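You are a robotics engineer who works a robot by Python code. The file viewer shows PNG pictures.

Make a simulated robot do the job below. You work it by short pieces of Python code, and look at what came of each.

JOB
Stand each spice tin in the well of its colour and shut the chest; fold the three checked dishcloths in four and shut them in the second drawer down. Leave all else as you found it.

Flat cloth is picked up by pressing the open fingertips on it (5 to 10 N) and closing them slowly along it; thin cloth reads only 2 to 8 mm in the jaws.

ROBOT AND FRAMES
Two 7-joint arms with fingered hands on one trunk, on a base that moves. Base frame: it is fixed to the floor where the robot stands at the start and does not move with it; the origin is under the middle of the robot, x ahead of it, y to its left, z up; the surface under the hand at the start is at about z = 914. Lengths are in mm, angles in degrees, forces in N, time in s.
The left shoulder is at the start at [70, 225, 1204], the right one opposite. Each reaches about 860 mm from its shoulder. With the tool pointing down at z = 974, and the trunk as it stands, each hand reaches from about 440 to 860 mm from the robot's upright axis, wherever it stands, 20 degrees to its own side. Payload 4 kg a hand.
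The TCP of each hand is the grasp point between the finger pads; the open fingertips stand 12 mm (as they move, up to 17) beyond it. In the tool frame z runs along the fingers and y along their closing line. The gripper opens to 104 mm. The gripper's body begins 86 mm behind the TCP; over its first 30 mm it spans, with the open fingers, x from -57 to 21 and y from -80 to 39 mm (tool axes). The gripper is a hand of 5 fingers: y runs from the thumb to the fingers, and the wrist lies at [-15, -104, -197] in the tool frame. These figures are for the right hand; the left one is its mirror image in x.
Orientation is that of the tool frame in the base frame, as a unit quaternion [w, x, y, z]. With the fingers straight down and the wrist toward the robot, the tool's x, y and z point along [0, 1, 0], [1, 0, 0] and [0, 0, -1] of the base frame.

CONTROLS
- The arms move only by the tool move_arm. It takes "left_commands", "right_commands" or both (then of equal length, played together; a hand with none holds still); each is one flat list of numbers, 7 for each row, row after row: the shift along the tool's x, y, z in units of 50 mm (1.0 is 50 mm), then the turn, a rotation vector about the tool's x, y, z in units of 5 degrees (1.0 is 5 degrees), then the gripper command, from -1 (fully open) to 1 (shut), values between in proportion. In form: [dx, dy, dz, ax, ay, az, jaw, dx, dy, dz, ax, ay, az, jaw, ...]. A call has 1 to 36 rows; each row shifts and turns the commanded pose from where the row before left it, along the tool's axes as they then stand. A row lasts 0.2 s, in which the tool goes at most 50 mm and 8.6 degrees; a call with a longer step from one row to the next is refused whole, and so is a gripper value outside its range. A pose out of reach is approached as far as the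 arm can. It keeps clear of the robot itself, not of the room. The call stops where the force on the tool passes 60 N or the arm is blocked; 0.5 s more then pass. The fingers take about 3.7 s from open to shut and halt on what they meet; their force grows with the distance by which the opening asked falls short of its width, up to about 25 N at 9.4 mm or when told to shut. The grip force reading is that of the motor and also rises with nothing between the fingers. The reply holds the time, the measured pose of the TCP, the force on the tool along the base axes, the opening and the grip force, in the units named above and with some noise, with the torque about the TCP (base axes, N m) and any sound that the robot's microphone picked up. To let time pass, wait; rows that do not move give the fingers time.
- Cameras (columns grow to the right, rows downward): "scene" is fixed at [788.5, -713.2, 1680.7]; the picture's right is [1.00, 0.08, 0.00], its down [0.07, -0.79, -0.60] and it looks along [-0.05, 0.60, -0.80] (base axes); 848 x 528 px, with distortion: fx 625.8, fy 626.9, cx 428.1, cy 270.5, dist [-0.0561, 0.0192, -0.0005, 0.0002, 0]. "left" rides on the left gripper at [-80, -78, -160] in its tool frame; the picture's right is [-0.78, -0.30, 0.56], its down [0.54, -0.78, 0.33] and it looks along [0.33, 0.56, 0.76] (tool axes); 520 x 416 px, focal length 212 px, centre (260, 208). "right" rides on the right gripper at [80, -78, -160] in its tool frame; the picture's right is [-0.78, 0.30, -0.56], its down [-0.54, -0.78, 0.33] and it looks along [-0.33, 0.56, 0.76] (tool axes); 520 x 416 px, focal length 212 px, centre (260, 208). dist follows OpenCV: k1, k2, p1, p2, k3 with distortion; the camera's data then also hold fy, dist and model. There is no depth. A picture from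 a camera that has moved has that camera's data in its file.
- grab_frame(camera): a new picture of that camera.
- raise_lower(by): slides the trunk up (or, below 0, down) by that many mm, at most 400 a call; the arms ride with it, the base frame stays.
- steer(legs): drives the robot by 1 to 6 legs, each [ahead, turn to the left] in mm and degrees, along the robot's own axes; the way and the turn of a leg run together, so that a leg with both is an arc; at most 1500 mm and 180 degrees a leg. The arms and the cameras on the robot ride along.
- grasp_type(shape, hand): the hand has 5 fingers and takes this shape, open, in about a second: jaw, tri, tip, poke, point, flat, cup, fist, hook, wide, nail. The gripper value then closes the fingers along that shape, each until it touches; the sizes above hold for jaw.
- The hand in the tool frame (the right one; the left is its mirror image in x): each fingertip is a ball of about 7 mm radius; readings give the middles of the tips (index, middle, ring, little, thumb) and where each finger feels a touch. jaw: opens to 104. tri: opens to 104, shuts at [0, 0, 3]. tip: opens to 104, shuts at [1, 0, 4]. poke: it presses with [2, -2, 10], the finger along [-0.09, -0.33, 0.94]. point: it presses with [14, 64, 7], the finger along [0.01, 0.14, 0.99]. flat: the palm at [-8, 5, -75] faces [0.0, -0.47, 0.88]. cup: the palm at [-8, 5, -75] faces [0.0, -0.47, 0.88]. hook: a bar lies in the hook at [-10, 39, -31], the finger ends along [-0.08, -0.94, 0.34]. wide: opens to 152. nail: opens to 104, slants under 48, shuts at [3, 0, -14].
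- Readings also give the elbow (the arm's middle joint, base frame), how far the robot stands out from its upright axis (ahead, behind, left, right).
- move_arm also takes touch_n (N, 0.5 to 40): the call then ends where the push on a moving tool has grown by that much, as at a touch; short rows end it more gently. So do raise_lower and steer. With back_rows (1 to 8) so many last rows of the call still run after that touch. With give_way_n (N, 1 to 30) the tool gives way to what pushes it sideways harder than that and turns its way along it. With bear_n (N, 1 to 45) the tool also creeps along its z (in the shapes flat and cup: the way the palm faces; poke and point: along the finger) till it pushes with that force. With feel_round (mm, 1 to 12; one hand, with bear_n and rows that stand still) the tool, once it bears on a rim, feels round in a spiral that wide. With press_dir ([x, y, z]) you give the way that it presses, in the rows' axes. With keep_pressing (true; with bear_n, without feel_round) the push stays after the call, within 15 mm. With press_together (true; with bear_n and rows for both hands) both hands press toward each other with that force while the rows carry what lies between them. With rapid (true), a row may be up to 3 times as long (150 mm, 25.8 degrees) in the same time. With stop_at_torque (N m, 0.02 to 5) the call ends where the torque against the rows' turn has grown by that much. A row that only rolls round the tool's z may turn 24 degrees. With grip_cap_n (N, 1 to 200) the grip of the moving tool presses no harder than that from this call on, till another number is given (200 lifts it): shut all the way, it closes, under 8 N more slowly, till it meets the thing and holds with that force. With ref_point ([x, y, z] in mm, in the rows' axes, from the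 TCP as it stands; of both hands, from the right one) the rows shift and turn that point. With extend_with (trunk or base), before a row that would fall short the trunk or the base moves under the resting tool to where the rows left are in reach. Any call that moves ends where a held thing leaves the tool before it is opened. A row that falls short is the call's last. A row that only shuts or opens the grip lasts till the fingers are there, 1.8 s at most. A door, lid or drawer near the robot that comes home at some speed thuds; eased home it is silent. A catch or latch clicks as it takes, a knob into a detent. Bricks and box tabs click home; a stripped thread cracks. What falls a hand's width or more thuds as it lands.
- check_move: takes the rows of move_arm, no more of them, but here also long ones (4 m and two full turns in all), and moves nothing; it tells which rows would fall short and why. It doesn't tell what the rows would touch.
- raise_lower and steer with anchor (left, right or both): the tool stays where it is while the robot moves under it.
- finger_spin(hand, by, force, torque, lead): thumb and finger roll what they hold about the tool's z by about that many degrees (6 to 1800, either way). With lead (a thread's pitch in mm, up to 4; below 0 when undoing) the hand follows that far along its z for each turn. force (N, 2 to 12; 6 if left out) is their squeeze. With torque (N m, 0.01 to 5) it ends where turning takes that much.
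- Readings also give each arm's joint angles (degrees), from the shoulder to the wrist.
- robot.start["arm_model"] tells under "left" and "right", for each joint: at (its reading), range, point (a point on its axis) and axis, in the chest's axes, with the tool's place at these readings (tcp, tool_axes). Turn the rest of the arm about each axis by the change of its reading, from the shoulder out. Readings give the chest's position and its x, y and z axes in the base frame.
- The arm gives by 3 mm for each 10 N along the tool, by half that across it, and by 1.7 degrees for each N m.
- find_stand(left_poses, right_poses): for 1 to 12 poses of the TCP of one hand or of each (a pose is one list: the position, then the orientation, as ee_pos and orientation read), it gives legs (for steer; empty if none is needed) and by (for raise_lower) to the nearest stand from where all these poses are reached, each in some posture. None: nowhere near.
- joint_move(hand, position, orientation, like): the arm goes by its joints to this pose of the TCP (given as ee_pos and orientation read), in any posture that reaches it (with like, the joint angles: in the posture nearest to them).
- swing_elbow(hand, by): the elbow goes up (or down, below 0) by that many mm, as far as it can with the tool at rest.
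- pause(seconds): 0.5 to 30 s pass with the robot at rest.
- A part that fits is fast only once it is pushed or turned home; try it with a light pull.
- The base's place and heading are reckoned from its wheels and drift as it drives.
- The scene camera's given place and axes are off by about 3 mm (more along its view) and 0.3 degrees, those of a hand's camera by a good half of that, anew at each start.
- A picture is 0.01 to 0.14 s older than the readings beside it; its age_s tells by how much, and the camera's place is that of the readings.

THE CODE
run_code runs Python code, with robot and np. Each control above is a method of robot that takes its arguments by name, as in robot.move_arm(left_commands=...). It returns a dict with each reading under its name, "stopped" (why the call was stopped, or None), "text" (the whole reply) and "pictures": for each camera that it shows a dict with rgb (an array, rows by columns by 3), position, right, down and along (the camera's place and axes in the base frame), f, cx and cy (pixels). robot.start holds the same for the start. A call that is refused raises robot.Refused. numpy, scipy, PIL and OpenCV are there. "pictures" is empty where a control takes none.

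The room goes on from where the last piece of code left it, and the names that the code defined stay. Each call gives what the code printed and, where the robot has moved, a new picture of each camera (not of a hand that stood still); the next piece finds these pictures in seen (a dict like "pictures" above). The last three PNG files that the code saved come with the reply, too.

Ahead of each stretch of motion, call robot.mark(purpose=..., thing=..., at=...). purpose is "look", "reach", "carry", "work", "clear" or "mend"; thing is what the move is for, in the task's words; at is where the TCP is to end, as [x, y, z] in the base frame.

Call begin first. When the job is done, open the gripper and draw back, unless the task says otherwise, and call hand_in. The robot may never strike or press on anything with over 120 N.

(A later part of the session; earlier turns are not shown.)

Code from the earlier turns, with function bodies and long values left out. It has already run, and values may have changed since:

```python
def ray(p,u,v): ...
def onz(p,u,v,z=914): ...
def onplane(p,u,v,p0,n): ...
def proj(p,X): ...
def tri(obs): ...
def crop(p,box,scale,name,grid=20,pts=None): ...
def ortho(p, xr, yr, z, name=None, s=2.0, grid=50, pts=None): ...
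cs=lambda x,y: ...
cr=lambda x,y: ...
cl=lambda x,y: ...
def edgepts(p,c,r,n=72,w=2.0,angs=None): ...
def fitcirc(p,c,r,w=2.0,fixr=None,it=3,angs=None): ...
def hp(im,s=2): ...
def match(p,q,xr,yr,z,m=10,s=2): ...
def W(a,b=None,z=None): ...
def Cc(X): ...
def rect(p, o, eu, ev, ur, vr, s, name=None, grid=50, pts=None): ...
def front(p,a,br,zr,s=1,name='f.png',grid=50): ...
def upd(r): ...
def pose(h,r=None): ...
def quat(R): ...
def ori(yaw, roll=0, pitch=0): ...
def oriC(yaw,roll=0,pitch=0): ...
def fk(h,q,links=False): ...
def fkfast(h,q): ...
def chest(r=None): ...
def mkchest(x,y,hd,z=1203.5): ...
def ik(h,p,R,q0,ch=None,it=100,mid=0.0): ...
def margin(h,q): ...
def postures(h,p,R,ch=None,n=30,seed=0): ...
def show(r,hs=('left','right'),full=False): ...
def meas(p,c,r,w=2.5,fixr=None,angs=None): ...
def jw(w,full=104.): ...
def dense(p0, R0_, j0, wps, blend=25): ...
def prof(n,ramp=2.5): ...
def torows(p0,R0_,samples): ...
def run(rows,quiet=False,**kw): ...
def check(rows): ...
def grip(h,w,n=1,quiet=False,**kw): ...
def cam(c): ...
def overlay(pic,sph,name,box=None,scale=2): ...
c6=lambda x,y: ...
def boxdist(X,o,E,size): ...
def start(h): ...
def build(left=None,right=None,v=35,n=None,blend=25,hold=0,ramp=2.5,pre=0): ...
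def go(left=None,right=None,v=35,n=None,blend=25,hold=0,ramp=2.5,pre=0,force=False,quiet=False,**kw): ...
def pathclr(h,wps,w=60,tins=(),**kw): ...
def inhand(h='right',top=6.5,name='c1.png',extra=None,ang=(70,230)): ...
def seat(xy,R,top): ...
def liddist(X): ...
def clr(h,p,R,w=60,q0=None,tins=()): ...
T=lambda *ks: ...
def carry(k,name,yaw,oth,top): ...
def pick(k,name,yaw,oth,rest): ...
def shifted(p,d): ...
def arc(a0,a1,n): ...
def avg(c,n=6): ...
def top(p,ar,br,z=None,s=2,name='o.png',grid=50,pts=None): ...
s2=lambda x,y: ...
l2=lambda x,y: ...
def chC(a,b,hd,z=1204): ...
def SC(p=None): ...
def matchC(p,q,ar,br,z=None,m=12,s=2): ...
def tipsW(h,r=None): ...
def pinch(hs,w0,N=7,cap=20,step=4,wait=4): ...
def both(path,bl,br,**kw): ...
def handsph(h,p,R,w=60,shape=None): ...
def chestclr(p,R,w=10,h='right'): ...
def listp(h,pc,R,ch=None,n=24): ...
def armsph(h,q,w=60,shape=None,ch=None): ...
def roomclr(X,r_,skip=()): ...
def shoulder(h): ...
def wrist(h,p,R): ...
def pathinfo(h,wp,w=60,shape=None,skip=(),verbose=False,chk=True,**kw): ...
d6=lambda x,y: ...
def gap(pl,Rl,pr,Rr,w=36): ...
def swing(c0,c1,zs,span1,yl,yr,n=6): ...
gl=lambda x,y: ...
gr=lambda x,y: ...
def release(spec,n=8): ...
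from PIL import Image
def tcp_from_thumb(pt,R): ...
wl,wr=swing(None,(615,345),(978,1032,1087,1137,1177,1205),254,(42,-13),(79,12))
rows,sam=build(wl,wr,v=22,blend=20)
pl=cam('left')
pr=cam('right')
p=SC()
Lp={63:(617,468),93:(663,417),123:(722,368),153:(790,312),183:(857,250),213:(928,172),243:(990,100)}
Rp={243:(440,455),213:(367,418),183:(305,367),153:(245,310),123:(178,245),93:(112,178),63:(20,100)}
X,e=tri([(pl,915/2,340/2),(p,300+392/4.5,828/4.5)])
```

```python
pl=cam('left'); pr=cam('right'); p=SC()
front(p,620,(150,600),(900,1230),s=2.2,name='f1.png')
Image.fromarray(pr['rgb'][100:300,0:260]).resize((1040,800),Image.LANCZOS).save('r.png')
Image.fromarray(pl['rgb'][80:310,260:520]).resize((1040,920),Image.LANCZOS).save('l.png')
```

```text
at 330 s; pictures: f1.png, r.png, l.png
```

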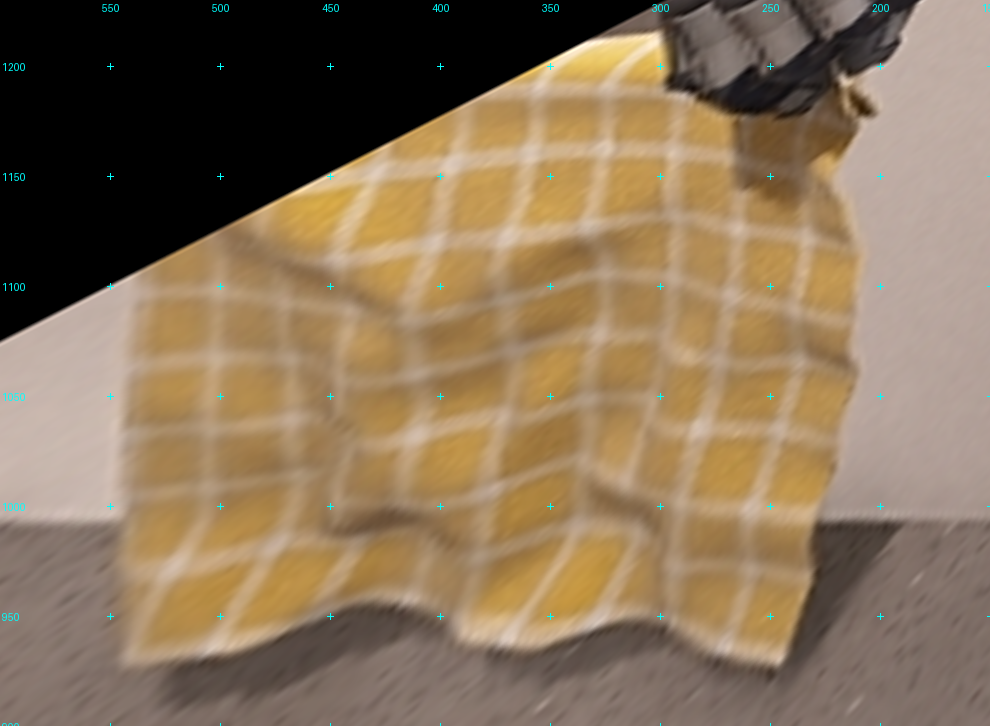

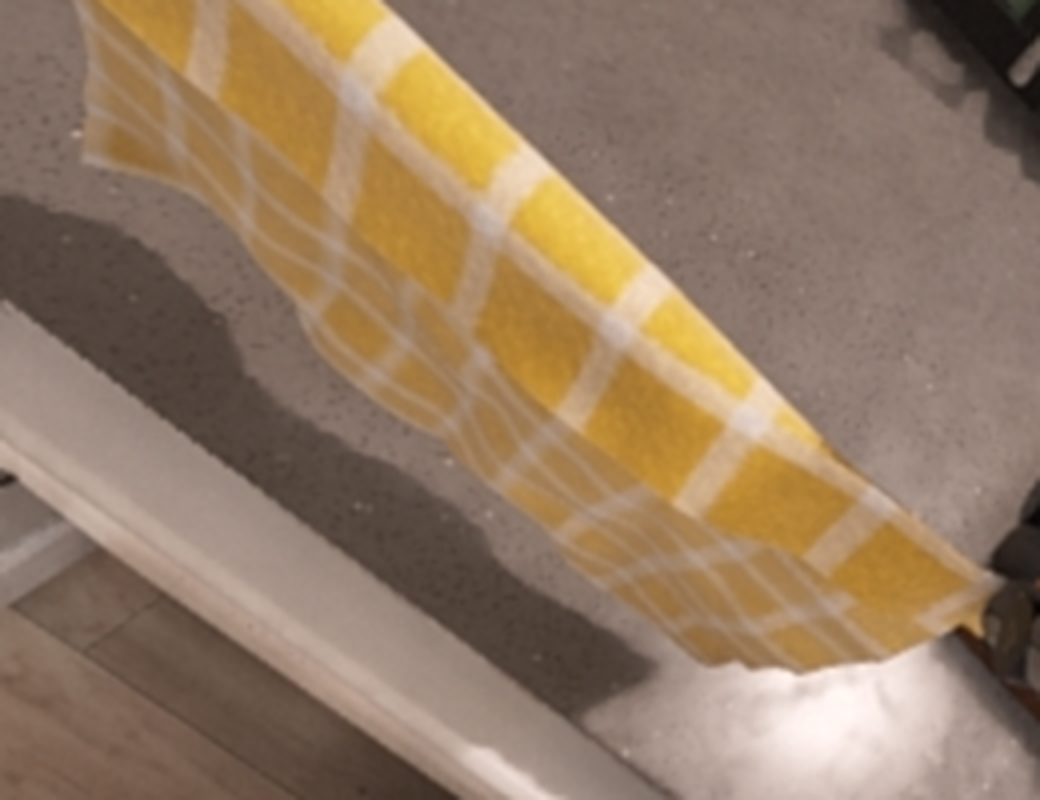

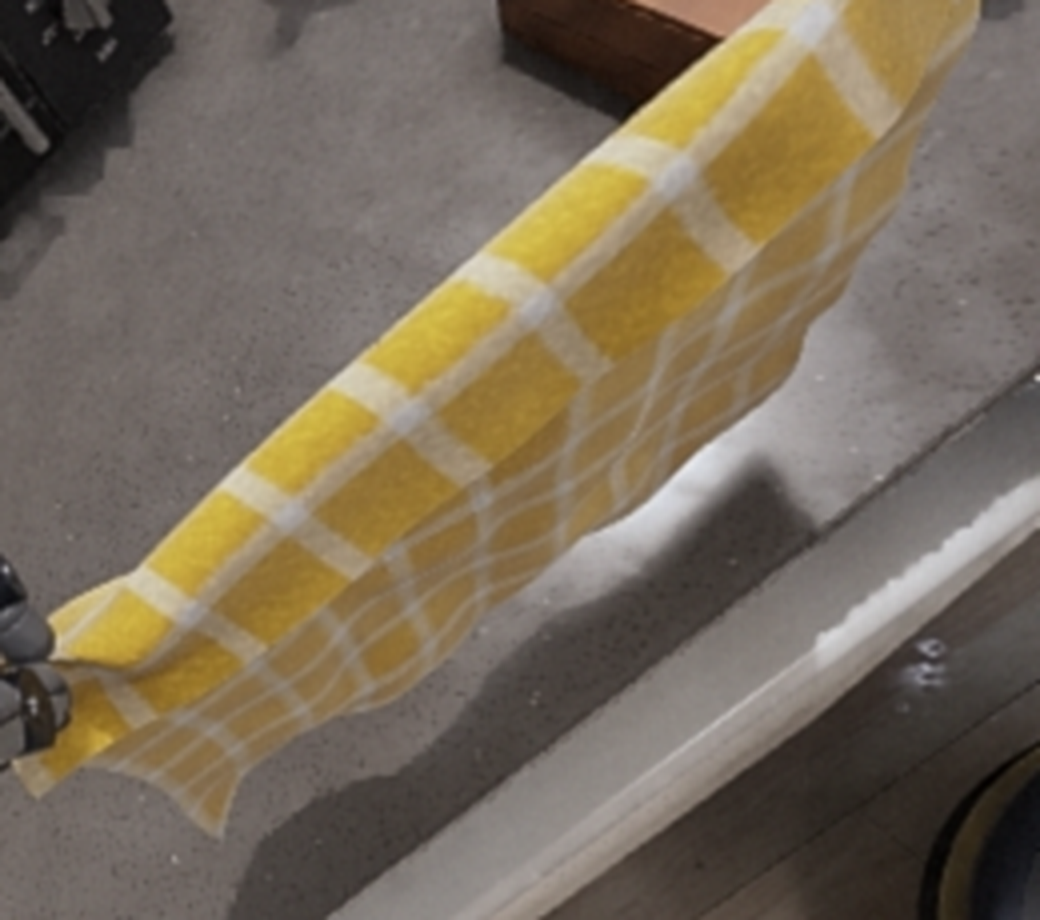

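```python
BL,BR=473.5,218.5
robot.mark(purpose="work", thing="yellow checked dishcloth", at=[float(x) for x in W(825,BR,1032)])
r=both([(622,1182),(680,1147),(790,1054),(825,1032)],BL,BR,v=20,blend=20)
pl=cam('left'); pr=cam('right'); p=SC()
top(p,(560,900),(130,600),917,2.2,'t1.png',grid=50)
top(pl,(560,900),(130,600),917,2.2,'t2.png',grid=50)
top(pr,(560,900),(130,600),917,2.2,'t3.png',grid=50)
```

```text
t 334.0 stopped: None
 left: xyz[ 933.2  177.7 1030.7] C[ 824.5  471.8 1030.7] w=4.2 gf=20.0 F=[-1.5, 0.1, -1.3] T=[-0.22, -0.24, -0.07] q=[ 88.  38. -80.  57.  87. -59.  -5.] elbC=[ 418.  535. 1199.]
 right: xyz[ 851.6  -63.1 1032.1] C[ 825.7  217.6 1032.1] w=7.8 gf=20.0 F=[0.0, 2.1, -1.7] T=[0.0, -0.13, -0.14] q=[ 96.   6. -95.  64.  65. -69.  62.] elbC=[ 591.  -97. 1237.]
  | left joints allow a turn about the tool's z of: [30.0, -100.0]
  | right joints allow a turn about the tool's z of: [50.0, -80.0]
at 335 s; pictures: scene, right, left, t1.png, t2.png, t3.png
```

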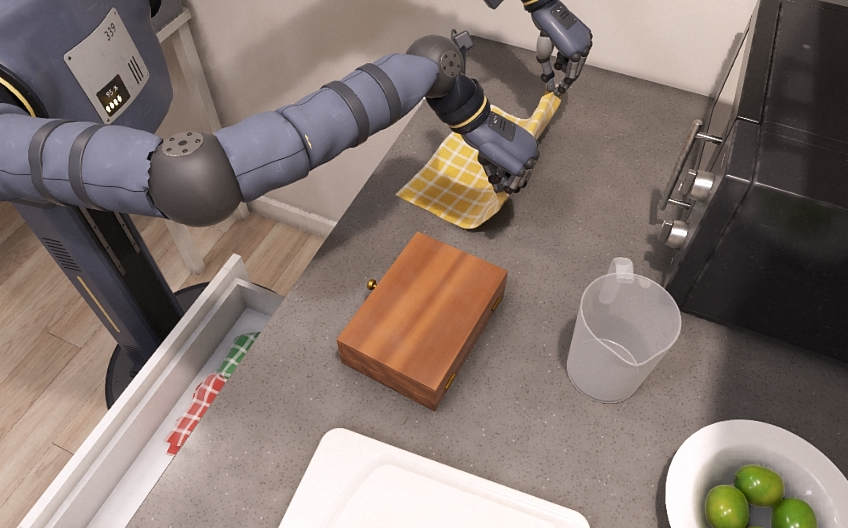

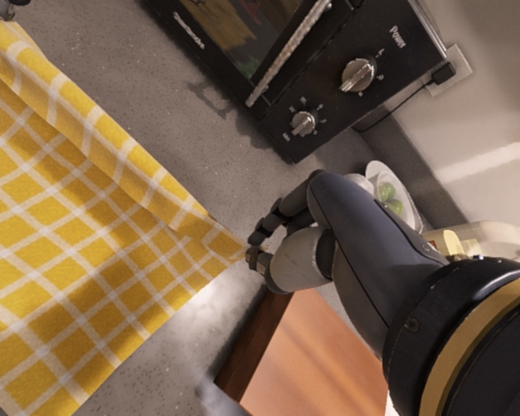

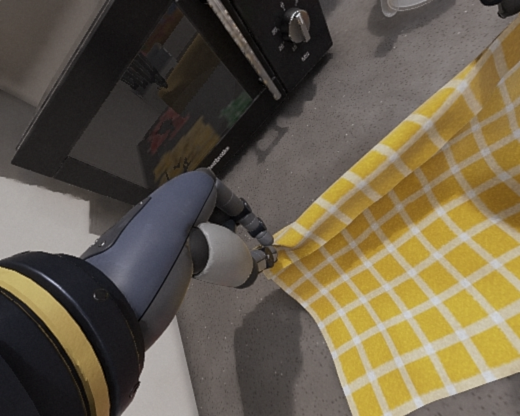

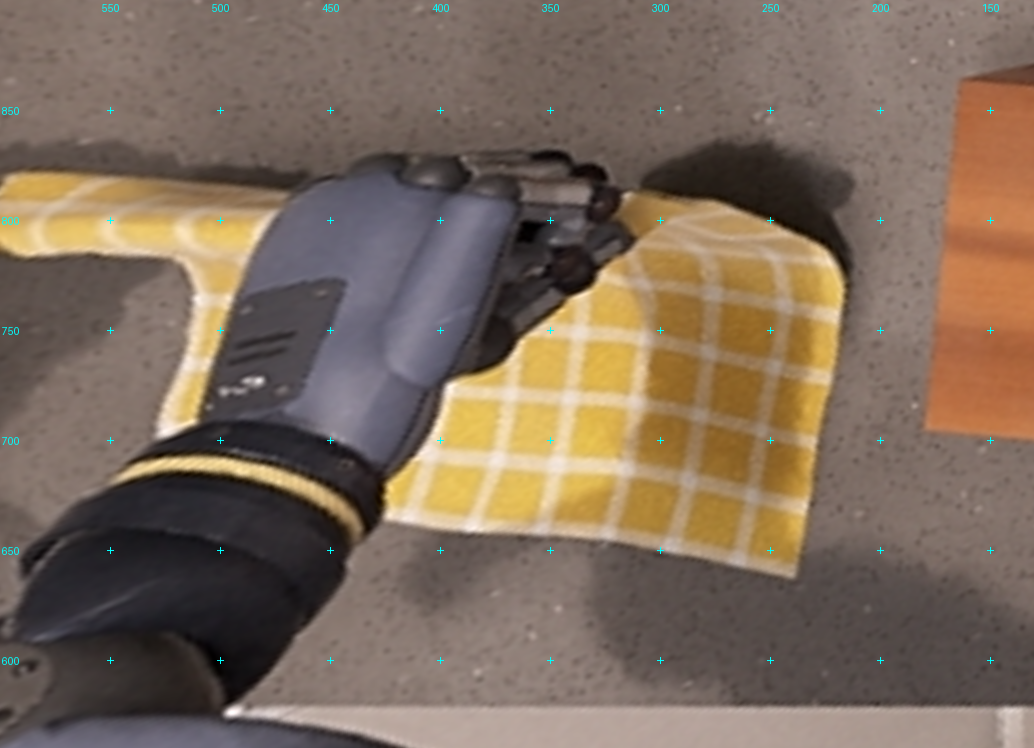

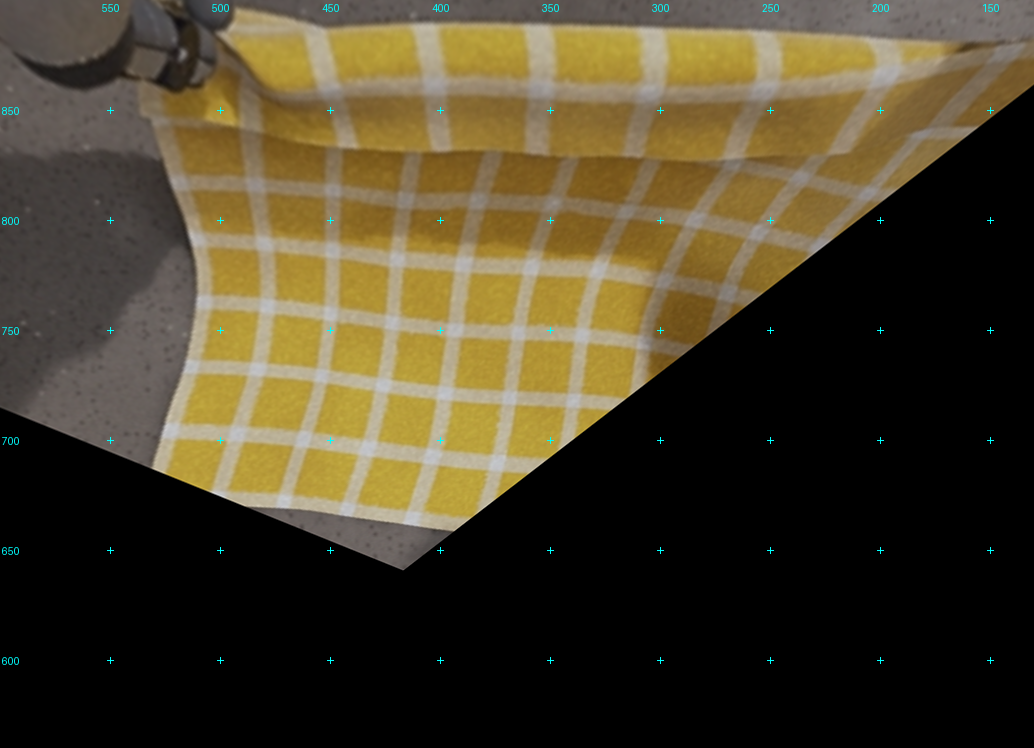

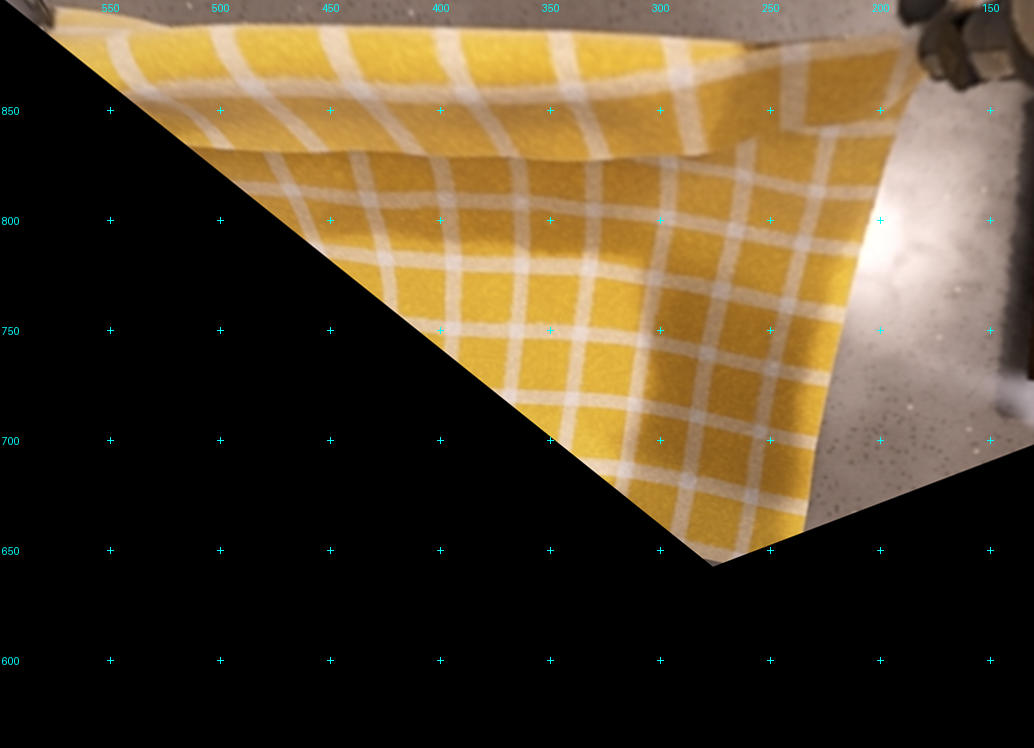

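```python
nn=np.array([0.992,-0.125]); TL=np.array([711,505.6]); TR=np.array([678,253.])
def fw(T,yaw,s,z,pit,db=0,dy=0):
    q=T+nn*s+np.array([0,db]); return (W(q[0],q[1],z),oriC(yaw+dy,0,pit),None)
wl=[fw(TL,-20,90,1024,4,-10,3),fw(TL,-20,40,1000,12,-2,1),fw(TL,-20,-5,970,20),fw(TL,-20,-6,957,20)]
wr=[fw(TR,5,98,1026,4,-10,3),fw(TR,5,42,1000,12,-2,1),fw(TR,5,-5,970,20),fw(TR,5,-6,957,20)]
rows,sam=build(wl,wr,v=18,blend=15)
print([round(gap(a[0],a[1],b[0],b[1],6)) for a,b in zip(sam['left'],sam['right'])], check(rows))
print([round(np.linalg.norm(a[0]-b[0])) for a,b in zip(sam['left'],sam['right'])])
print(pathinfo('left',wl,w=7,shape='tip',v=18,blend=15)); print(pathinfo('right',wr,w=7,shape='tip',v=18,blend=15))
assert max(np.linalg.norm(a[0]-b[0]) for a,b in zip(sam['left'],sam['right']))<259
robot.mark(purpose="work", thing="yellow checked dishcloth", at=[float(x) for x in W(678,253,927)])
r=go(wl,wr,v=18,blend=15)
pl=cam('left'); pr=cam('right'); p=SC()
top(p,(580,880),(170,580),917,2.6,'t1.png',grid=50)
top(pl,(580,880),(170,580),917,2.6,'t2.png',grid=50)
top(pr,(580,880),(170,580),917,2.6,'t3.png',grid=50)
```

```text
[82, 83, 83, 80, 77, 74, 70, 66, 63, 59, 56, 56, 56] True
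[255, 256, 257, 257, 257, 257, 256, 255, 255, 255, 255, 255, 255]
(11, 547, 580, {'counter': 28, 'cab': 43, 'fridge': 103, 'handles': 584, 'front2': 469, 'bar2': 609, 'sideL': 472, 'sideR': 855, 'inner': 514, 'chest': 330}, True)
(13, 535, 563, {'counter': 28, 'cab': 43, 'fridge': 90, 'handles': 306, 'front2': 382, 'bar2': 473, 'sideL': 288, 'sideR': 530, 'inner': 402, 'chest': 78}, True)
t 337.8 stopped: None
 left: xyz[830.9 249.9 957.6] C[704.3 506.8 957.6] w=4.2 gf=20.0 F=[-0.9, -0.2, 0.4] T=[-0.12, -0.07, 0.1] q=[ 84.  48. -85.  70.  89. -73.  -9.] elbC=[ 373.  573. 1184.]
 right: xyz[717.7  21.7 956.5] C[671.5 254.2 956.5] w=7.8 gf=20.1 F=[0.3, 2.0, -1.7] T=[0.03, -0.21, -0.19] q=[ 90.   1. -95.  74.  75. -82.  80.] elbC=[ 586.  -68. 1205.]
  | left joints allow a turn about the tool's z of: [50.0, -140.0]
  | right joints allow a turn about the tool's z of: [50.0, -120.0]
at 338 s; pictures: scene, right, left, t1.png, t2.png, t3.png
```

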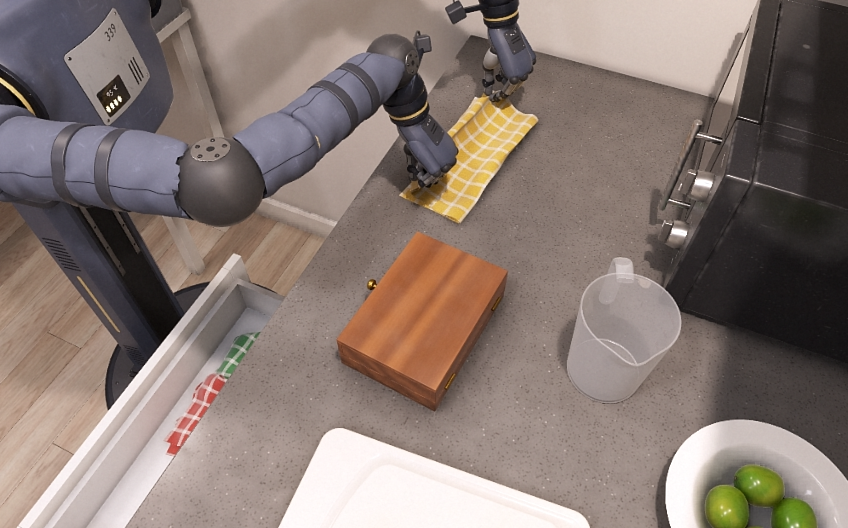

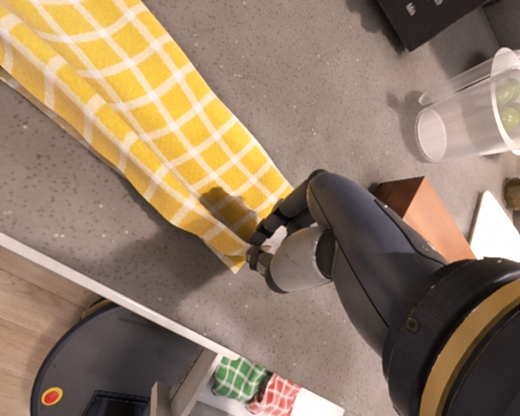

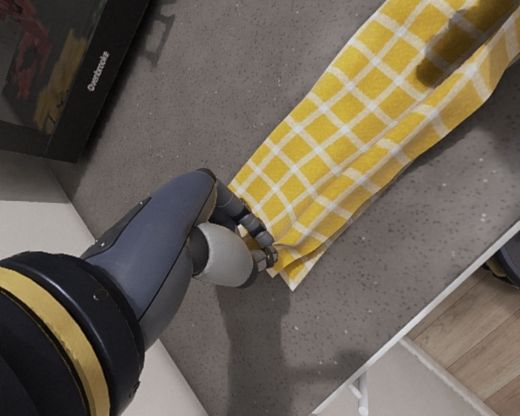

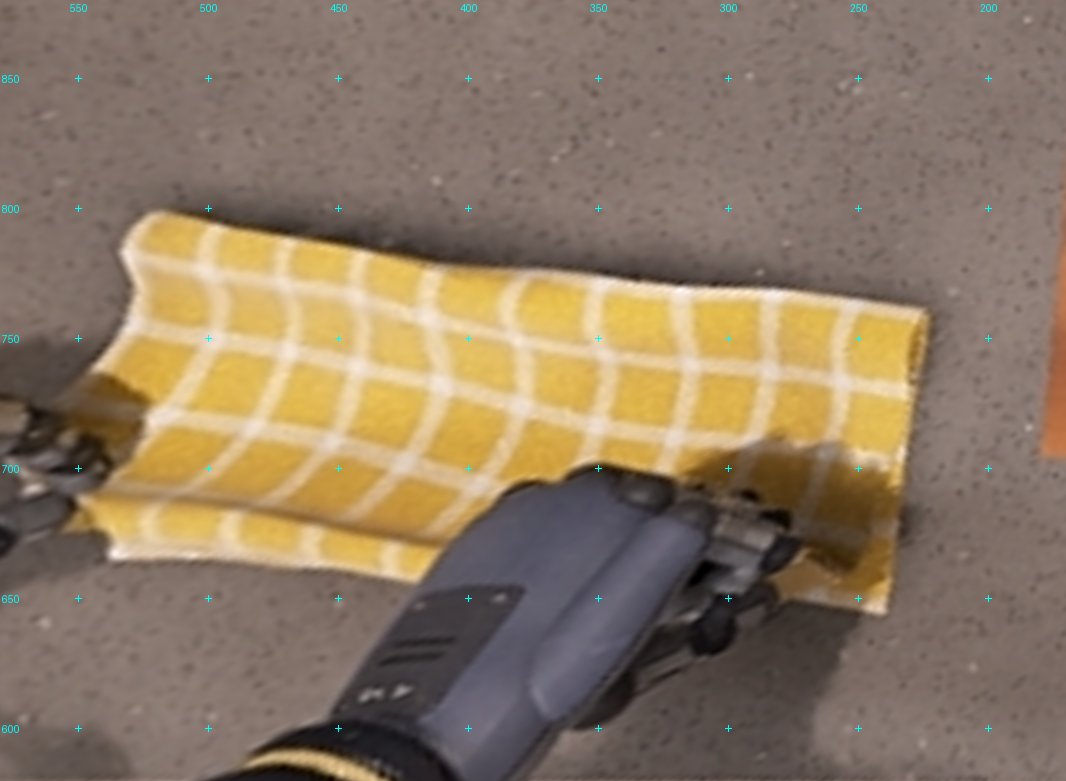

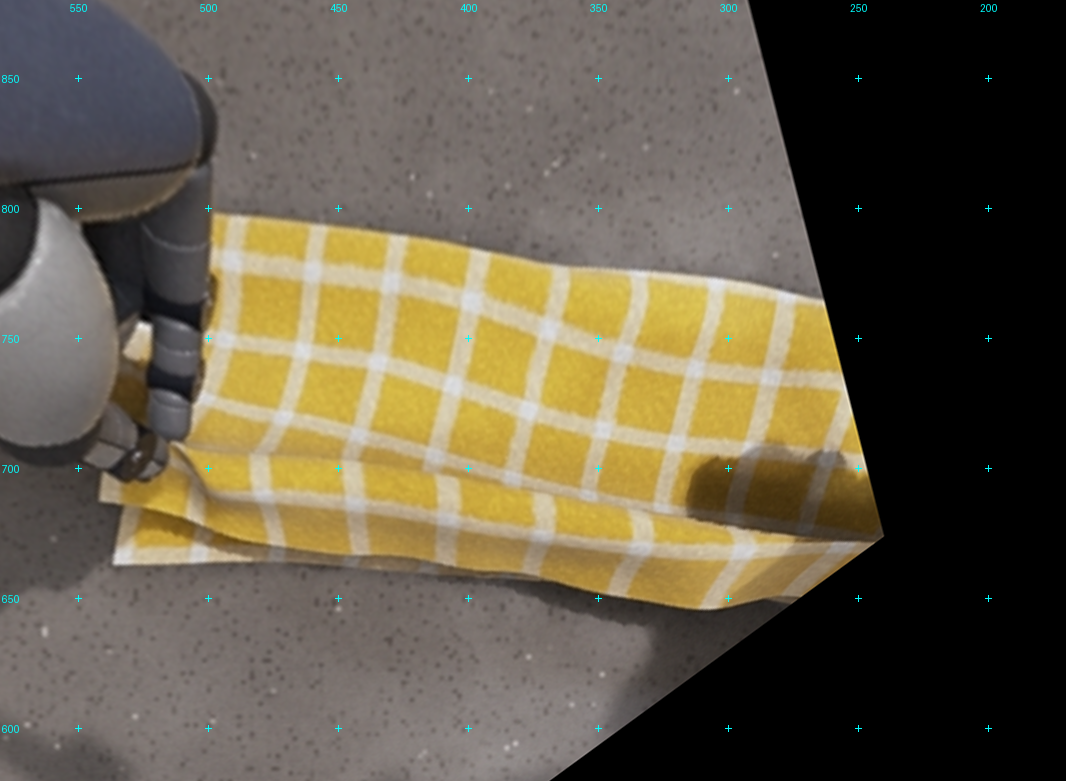

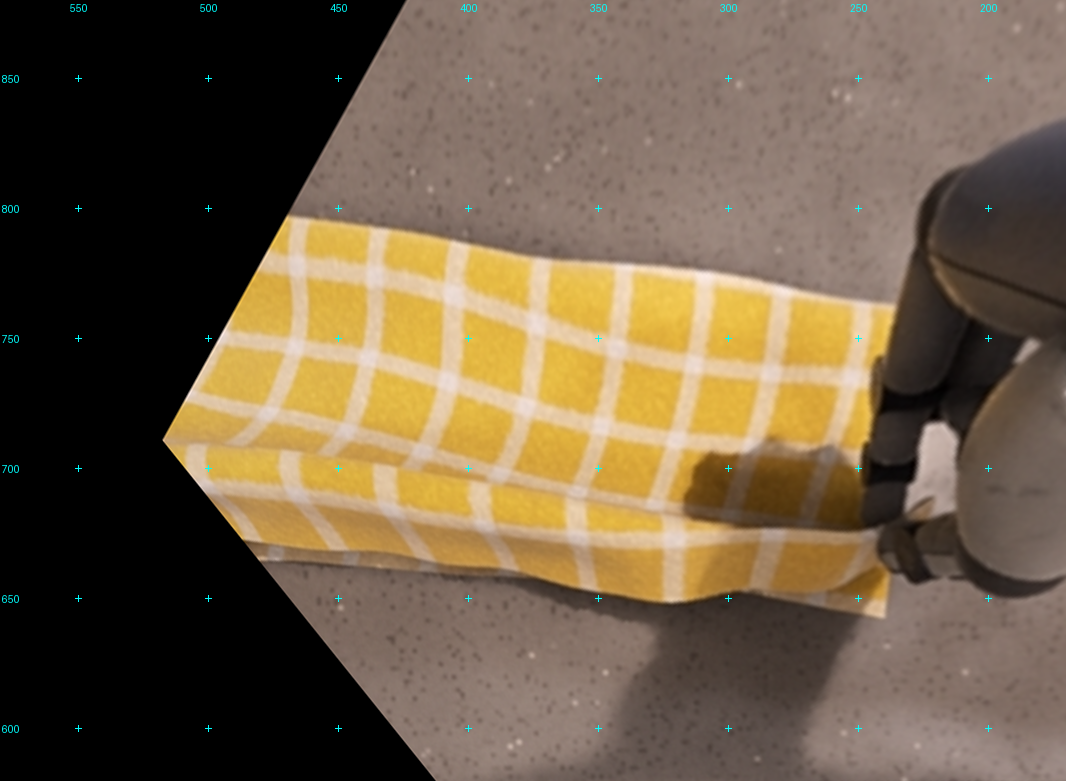

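```python
wl=[(W(702,509,946),oriC(-19,0,20),None),(W(703,510,936),oriC(-18,0,12),None),(W(704,510,928),oriC(-18,0,0),None)]
wr=[(W(672,255.5,946),oriC(6,0,20),None),(W(679,256.5,936),oriC(7,0,12),None),(W(683,256.5,928),oriC(8,0,0),None)]
r=go(wl,wr,v=12,blend=6)
pl=cam('left'); pr=cam('right'); p=SC()
top(p,(580,880),(170,580),917,2.6,'t1.png',grid=50)
Image.fromarray(pr['rgb'][130:340,110:340]).resize((1035,945),Image.BICUBIC).save('r.png')
Image.fromarray(pl['rgb'][130:340,180:410]).resize((1035,945),Image.BICUBIC).save('l.png')
```

```text
t 341.1 stopped: None
 left: xyz[832.1 252.7 928.3] C[704.5 509.8 928.3] w=4.2 gf=20.2 F=[-1.8, -1.2, 1.0] T=[-0.02, -0.1, 0.03] q=[ 74.  61. -80.  84.  86. -47.  -7.] elbC=[ 304.  606. 1159.]
 right: xyz[729.2  19.5 928.7] C[683.1 255.8 928.7] w=7.8 gf=19.8 F=[-0.4, 1.1, -1.2] T=[0.24, -0.3, -0.05] q=[  89.    2. -103.   87.   52.  -78.   96.] elbC=[ 587.  -75. 1198.]
  | left joints allow a turn about the tool's z of: [80.0, -180.0]
  | right joints allow a turn about the tool's z of: [70.0, -140.0]
at 341 s; pictures: scene, right, left, t1.png, r.png, l.png
```

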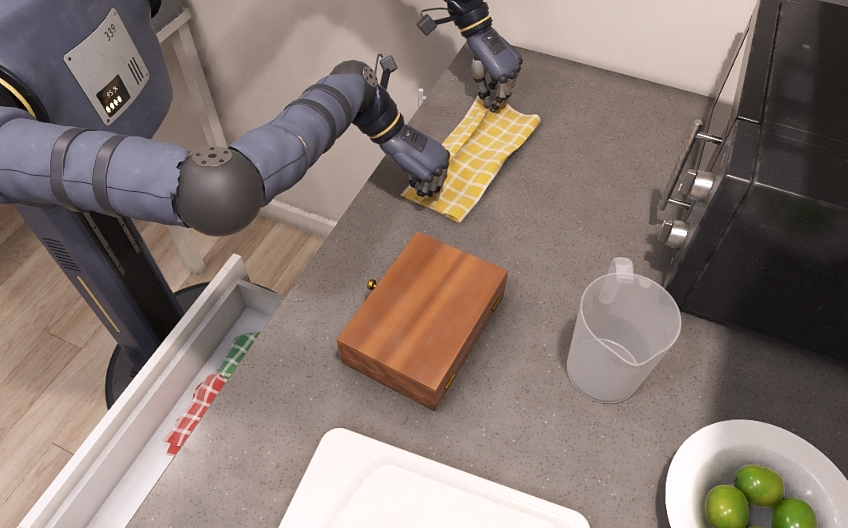

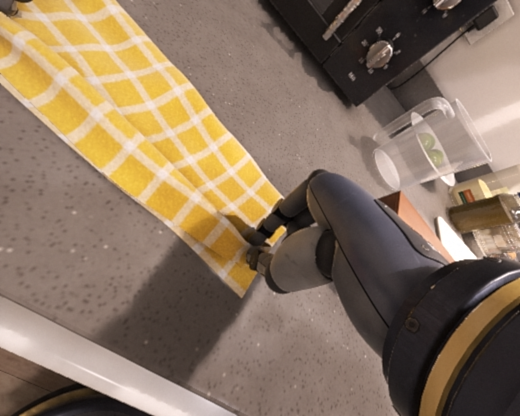

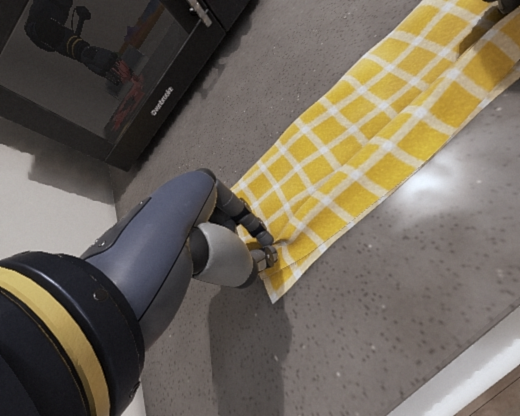

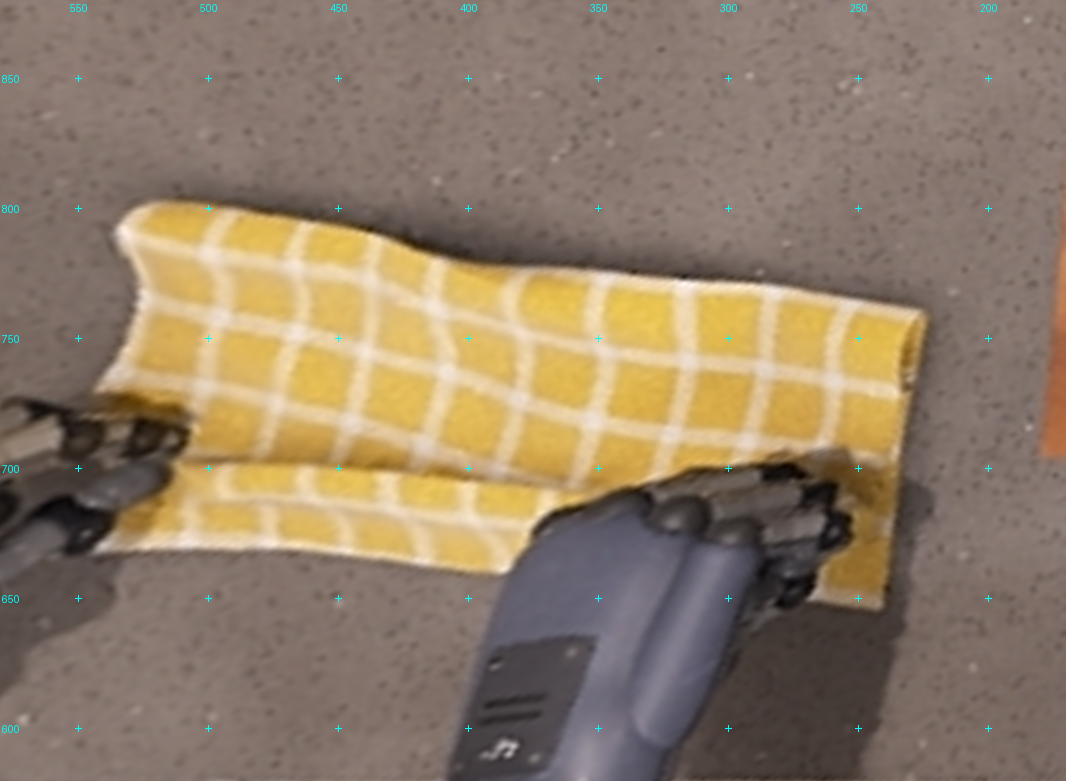

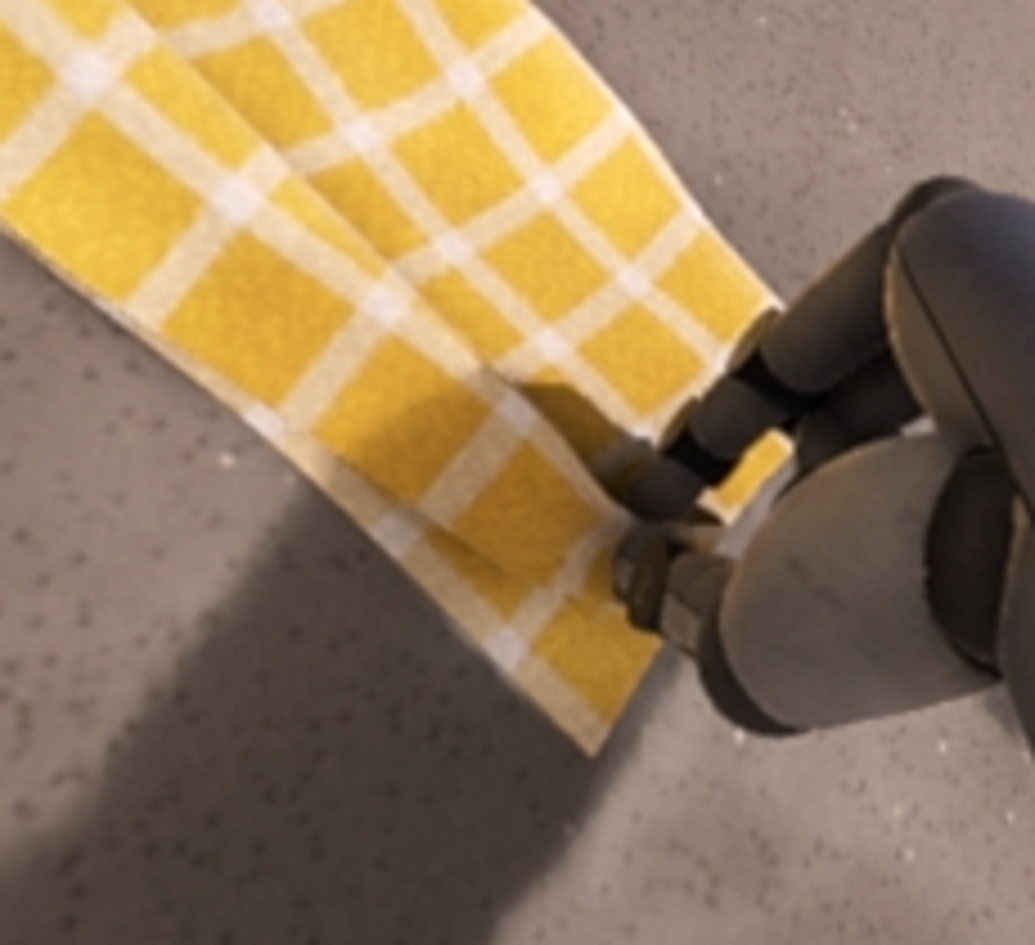

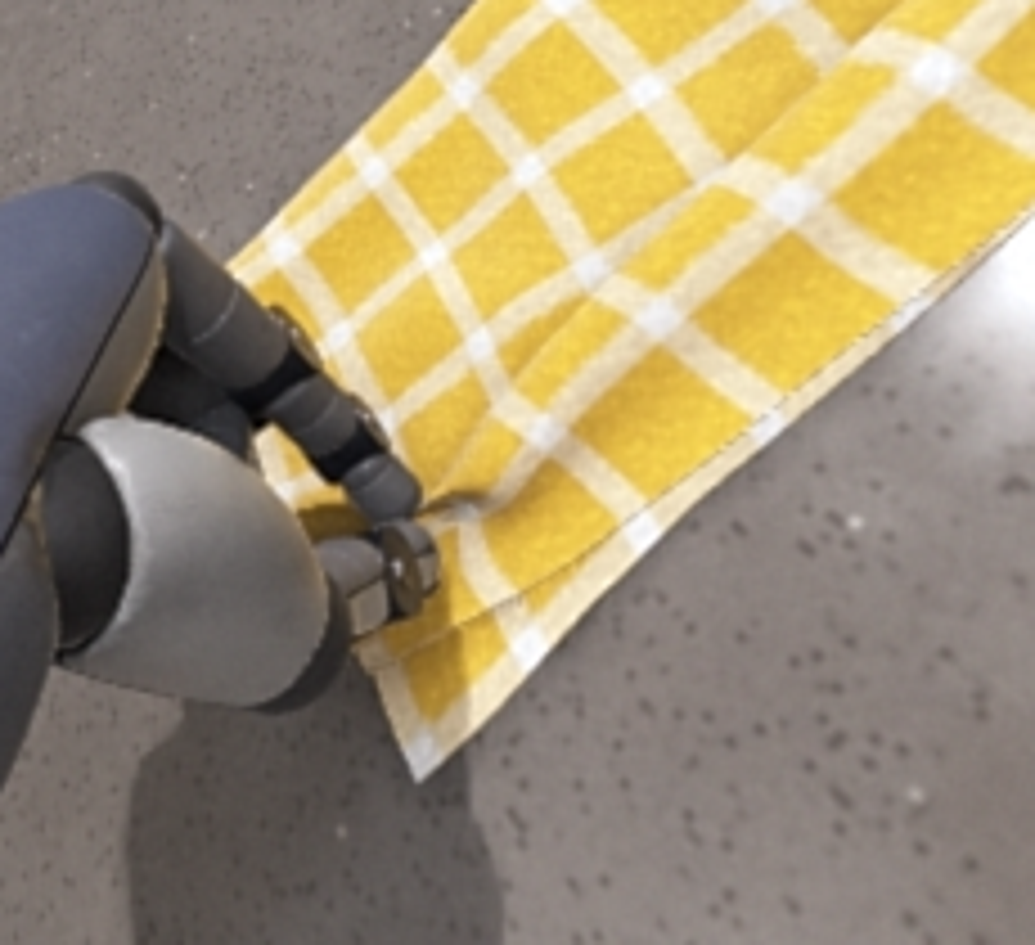

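```python
robot.mark(purpose="clear", thing="yellow checked dishcloth", at=[float(x) for x in W(671,254,928)])
r=release({'left':(38,-12),'right':(38,-12)})
pl=cam('left'); pr=cam('right'); p=SC()
top(p,(580,880),(170,580),917,2.6,'t1.png',grid=50)
top(pl,(580,880),(170,580),917,2.6,'t2.png',grid=50)
top(pr,(580,880),(170,580),917,2.6,'t3.png',grid=50)
```

```text
t 344.4 stopped: None
 left: xyz[823.1 260.7 927.8] C[693.4 514.5 927.8] w=39.0 gf=0.1 F=[0.0, 0.1, 1.0] T=[0.09, -0.03, -0.08] q=[ 73.  63. -80.  86.  86. -47.  -7.] elbC=[ 293.  611. 1159.]
 right: xyz[717.3  22.2 928.7] C[671.  254.5 928.7] w=34.0 gf=0.1 F=[-1.0, 0.0, -0.9] T=[0.27, -0.23, -0.02] q=[  90.    2. -104.   90.   52.  -78.   98.] elbC=[ 588.  -76. 1202.]
  | left joints allow a turn about the tool's z of: [90.0, -190.0]
  | right joints allow a turn about the tool's z of: [70.0, -150.0]
at 345 s; pictures: scene, right, left, t1.png, t2.png, t3.png
```

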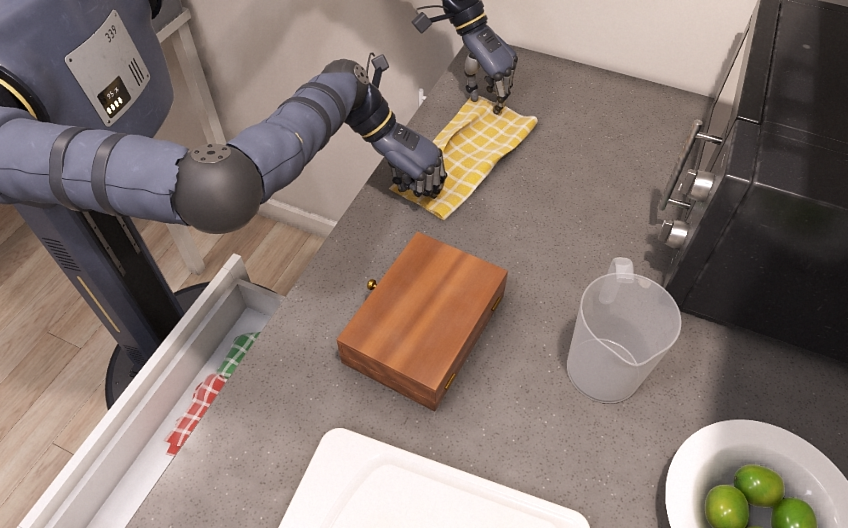

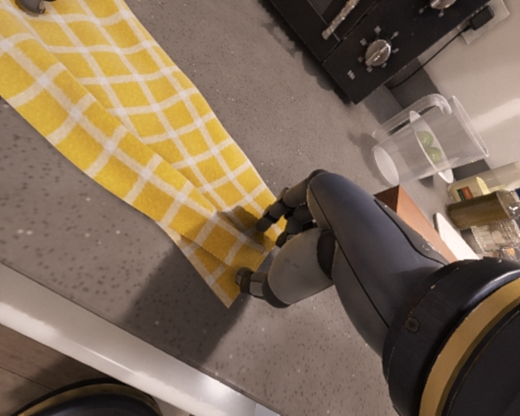

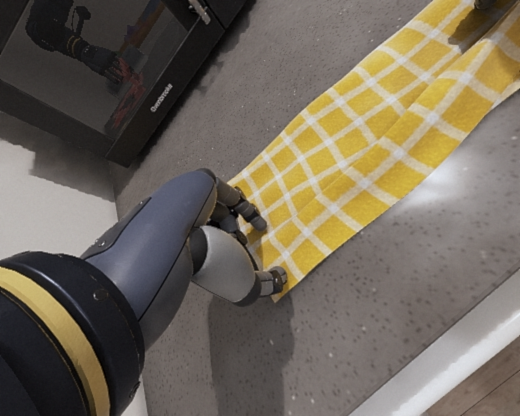

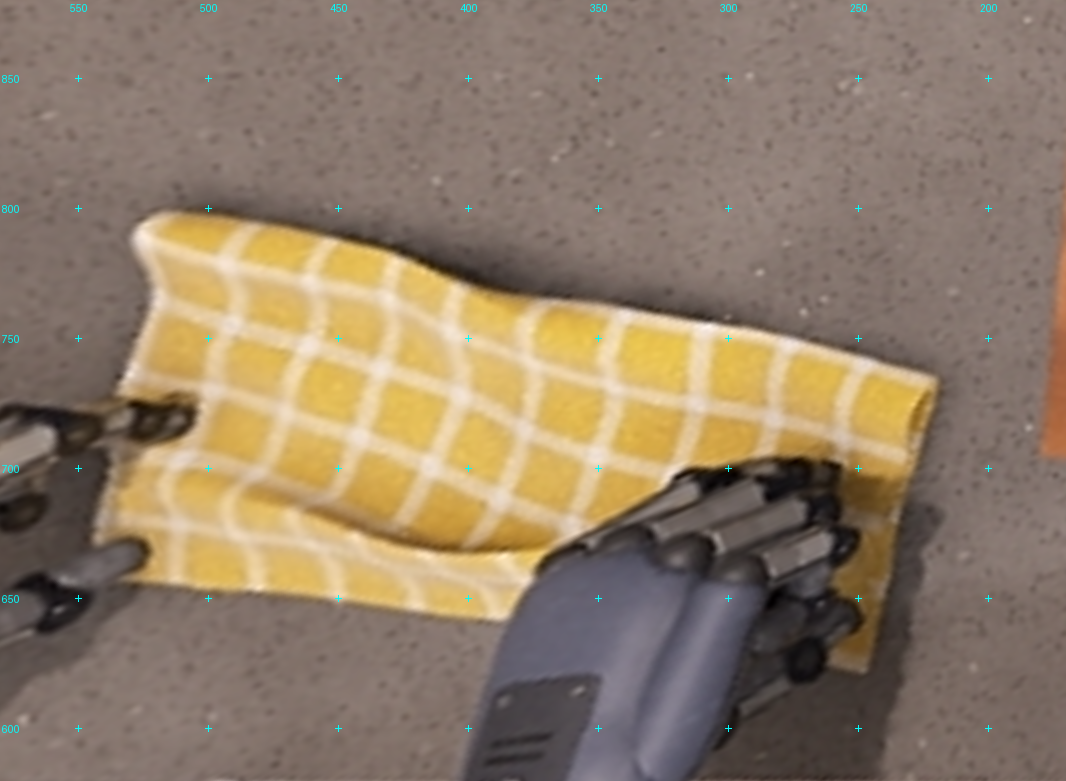

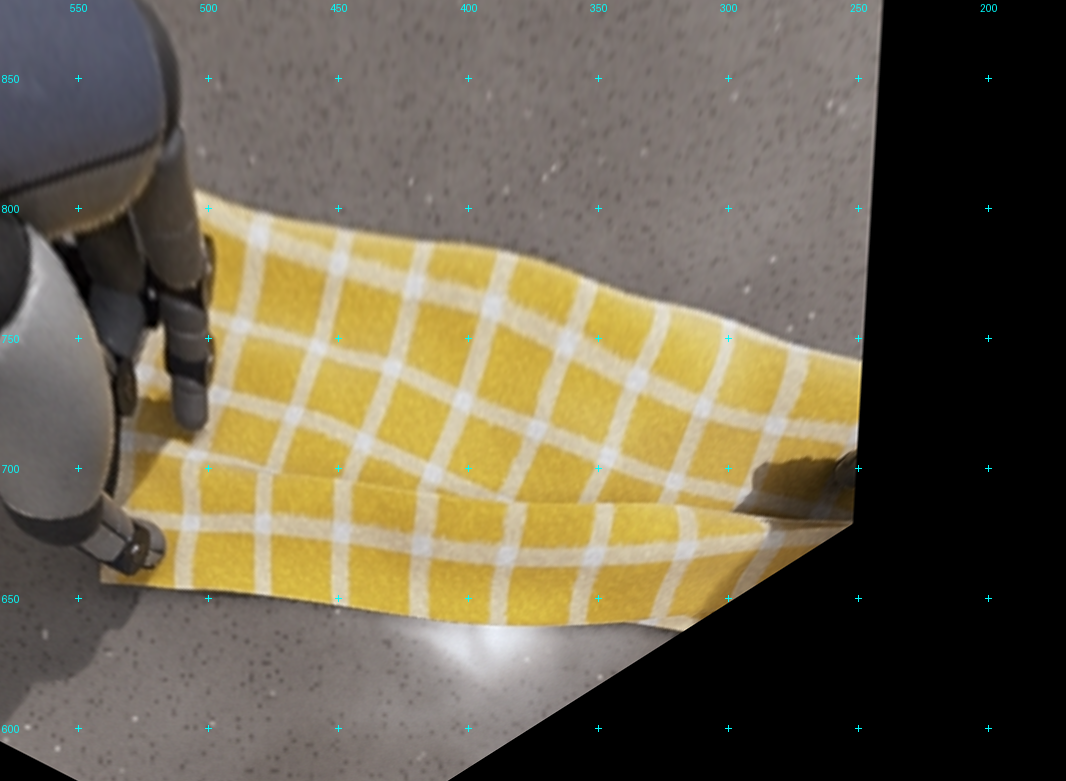

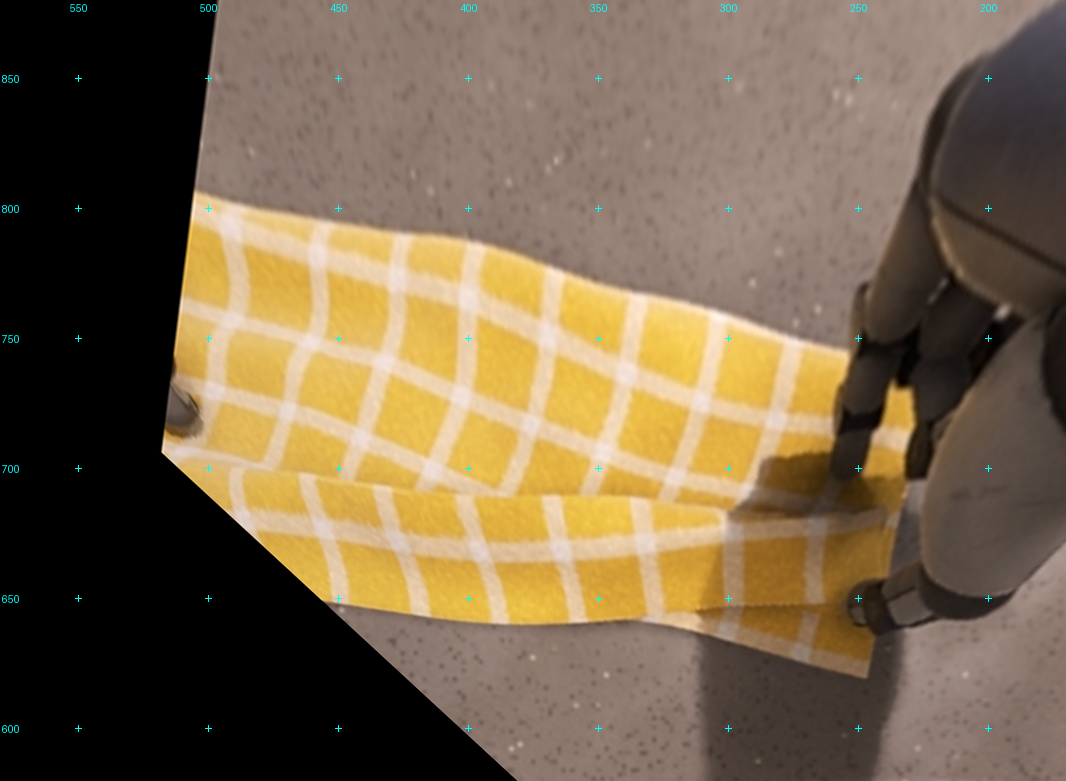

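```python
print([Cc(t).round(1) for t in tipsW('right')][::4])
robot.mark(purpose="mend", thing="yellow checked dishcloth", at=[float(x) for x in W(682,255,927)])
Rq=oriC(-4)
r=go(right=[(W(672,255,936),oriC(5),jw(32)),(W(682,256,936),Rq,jw(30)),(W(682,256,929),Rq,jw(30))],v=12,blend=4,quiet=True)
print([Cc(t).round(1) for t in tipsW('right')][::4])
pr=cam('right'); Image.fromarray(pr['rgb'][130:340,110:340]).resize((1035,945),Image.BICUBIC).save('r.png')
top(pr,(580,800),(190,420),917,4,'t3.png',grid=20)
p=SC(); Image.fromarray(p['rgb'][130:240,370:500]).resize((1040,880),Image.BICUBIC).save('s.png')
```

```text
[array([686.8, 257.9, 926.7]), array([651.1, 253.3, 927.8])]
t 345.6 stopped: stopped in row 3 (right hand): the held thing left the tool; the commanded pose is now the measured one
 right: xyz[719.5  22.4 935.5] C[673.  255.4 935.5] w=24.8 gf=0.0 F=[-1.6, 0.7, -1.9] T=[0.01, -0.3, -0.24] q=[  91.    1. -104.   88.   54.  -81.  100.] elbC=[ 587.  -71. 1204.]
  | right joints allow a turn about the tool's z of: [70.0, -150.0]
  | stopped in row 3 (right hand): the held thing left the tool; the commanded pose is now the measured one
[array([691.2, 257.9, 932.9]), array([656. , 254.1, 933.8])]
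at 346 s; pictures: scene, right, r.png, t3.png, s.png
```

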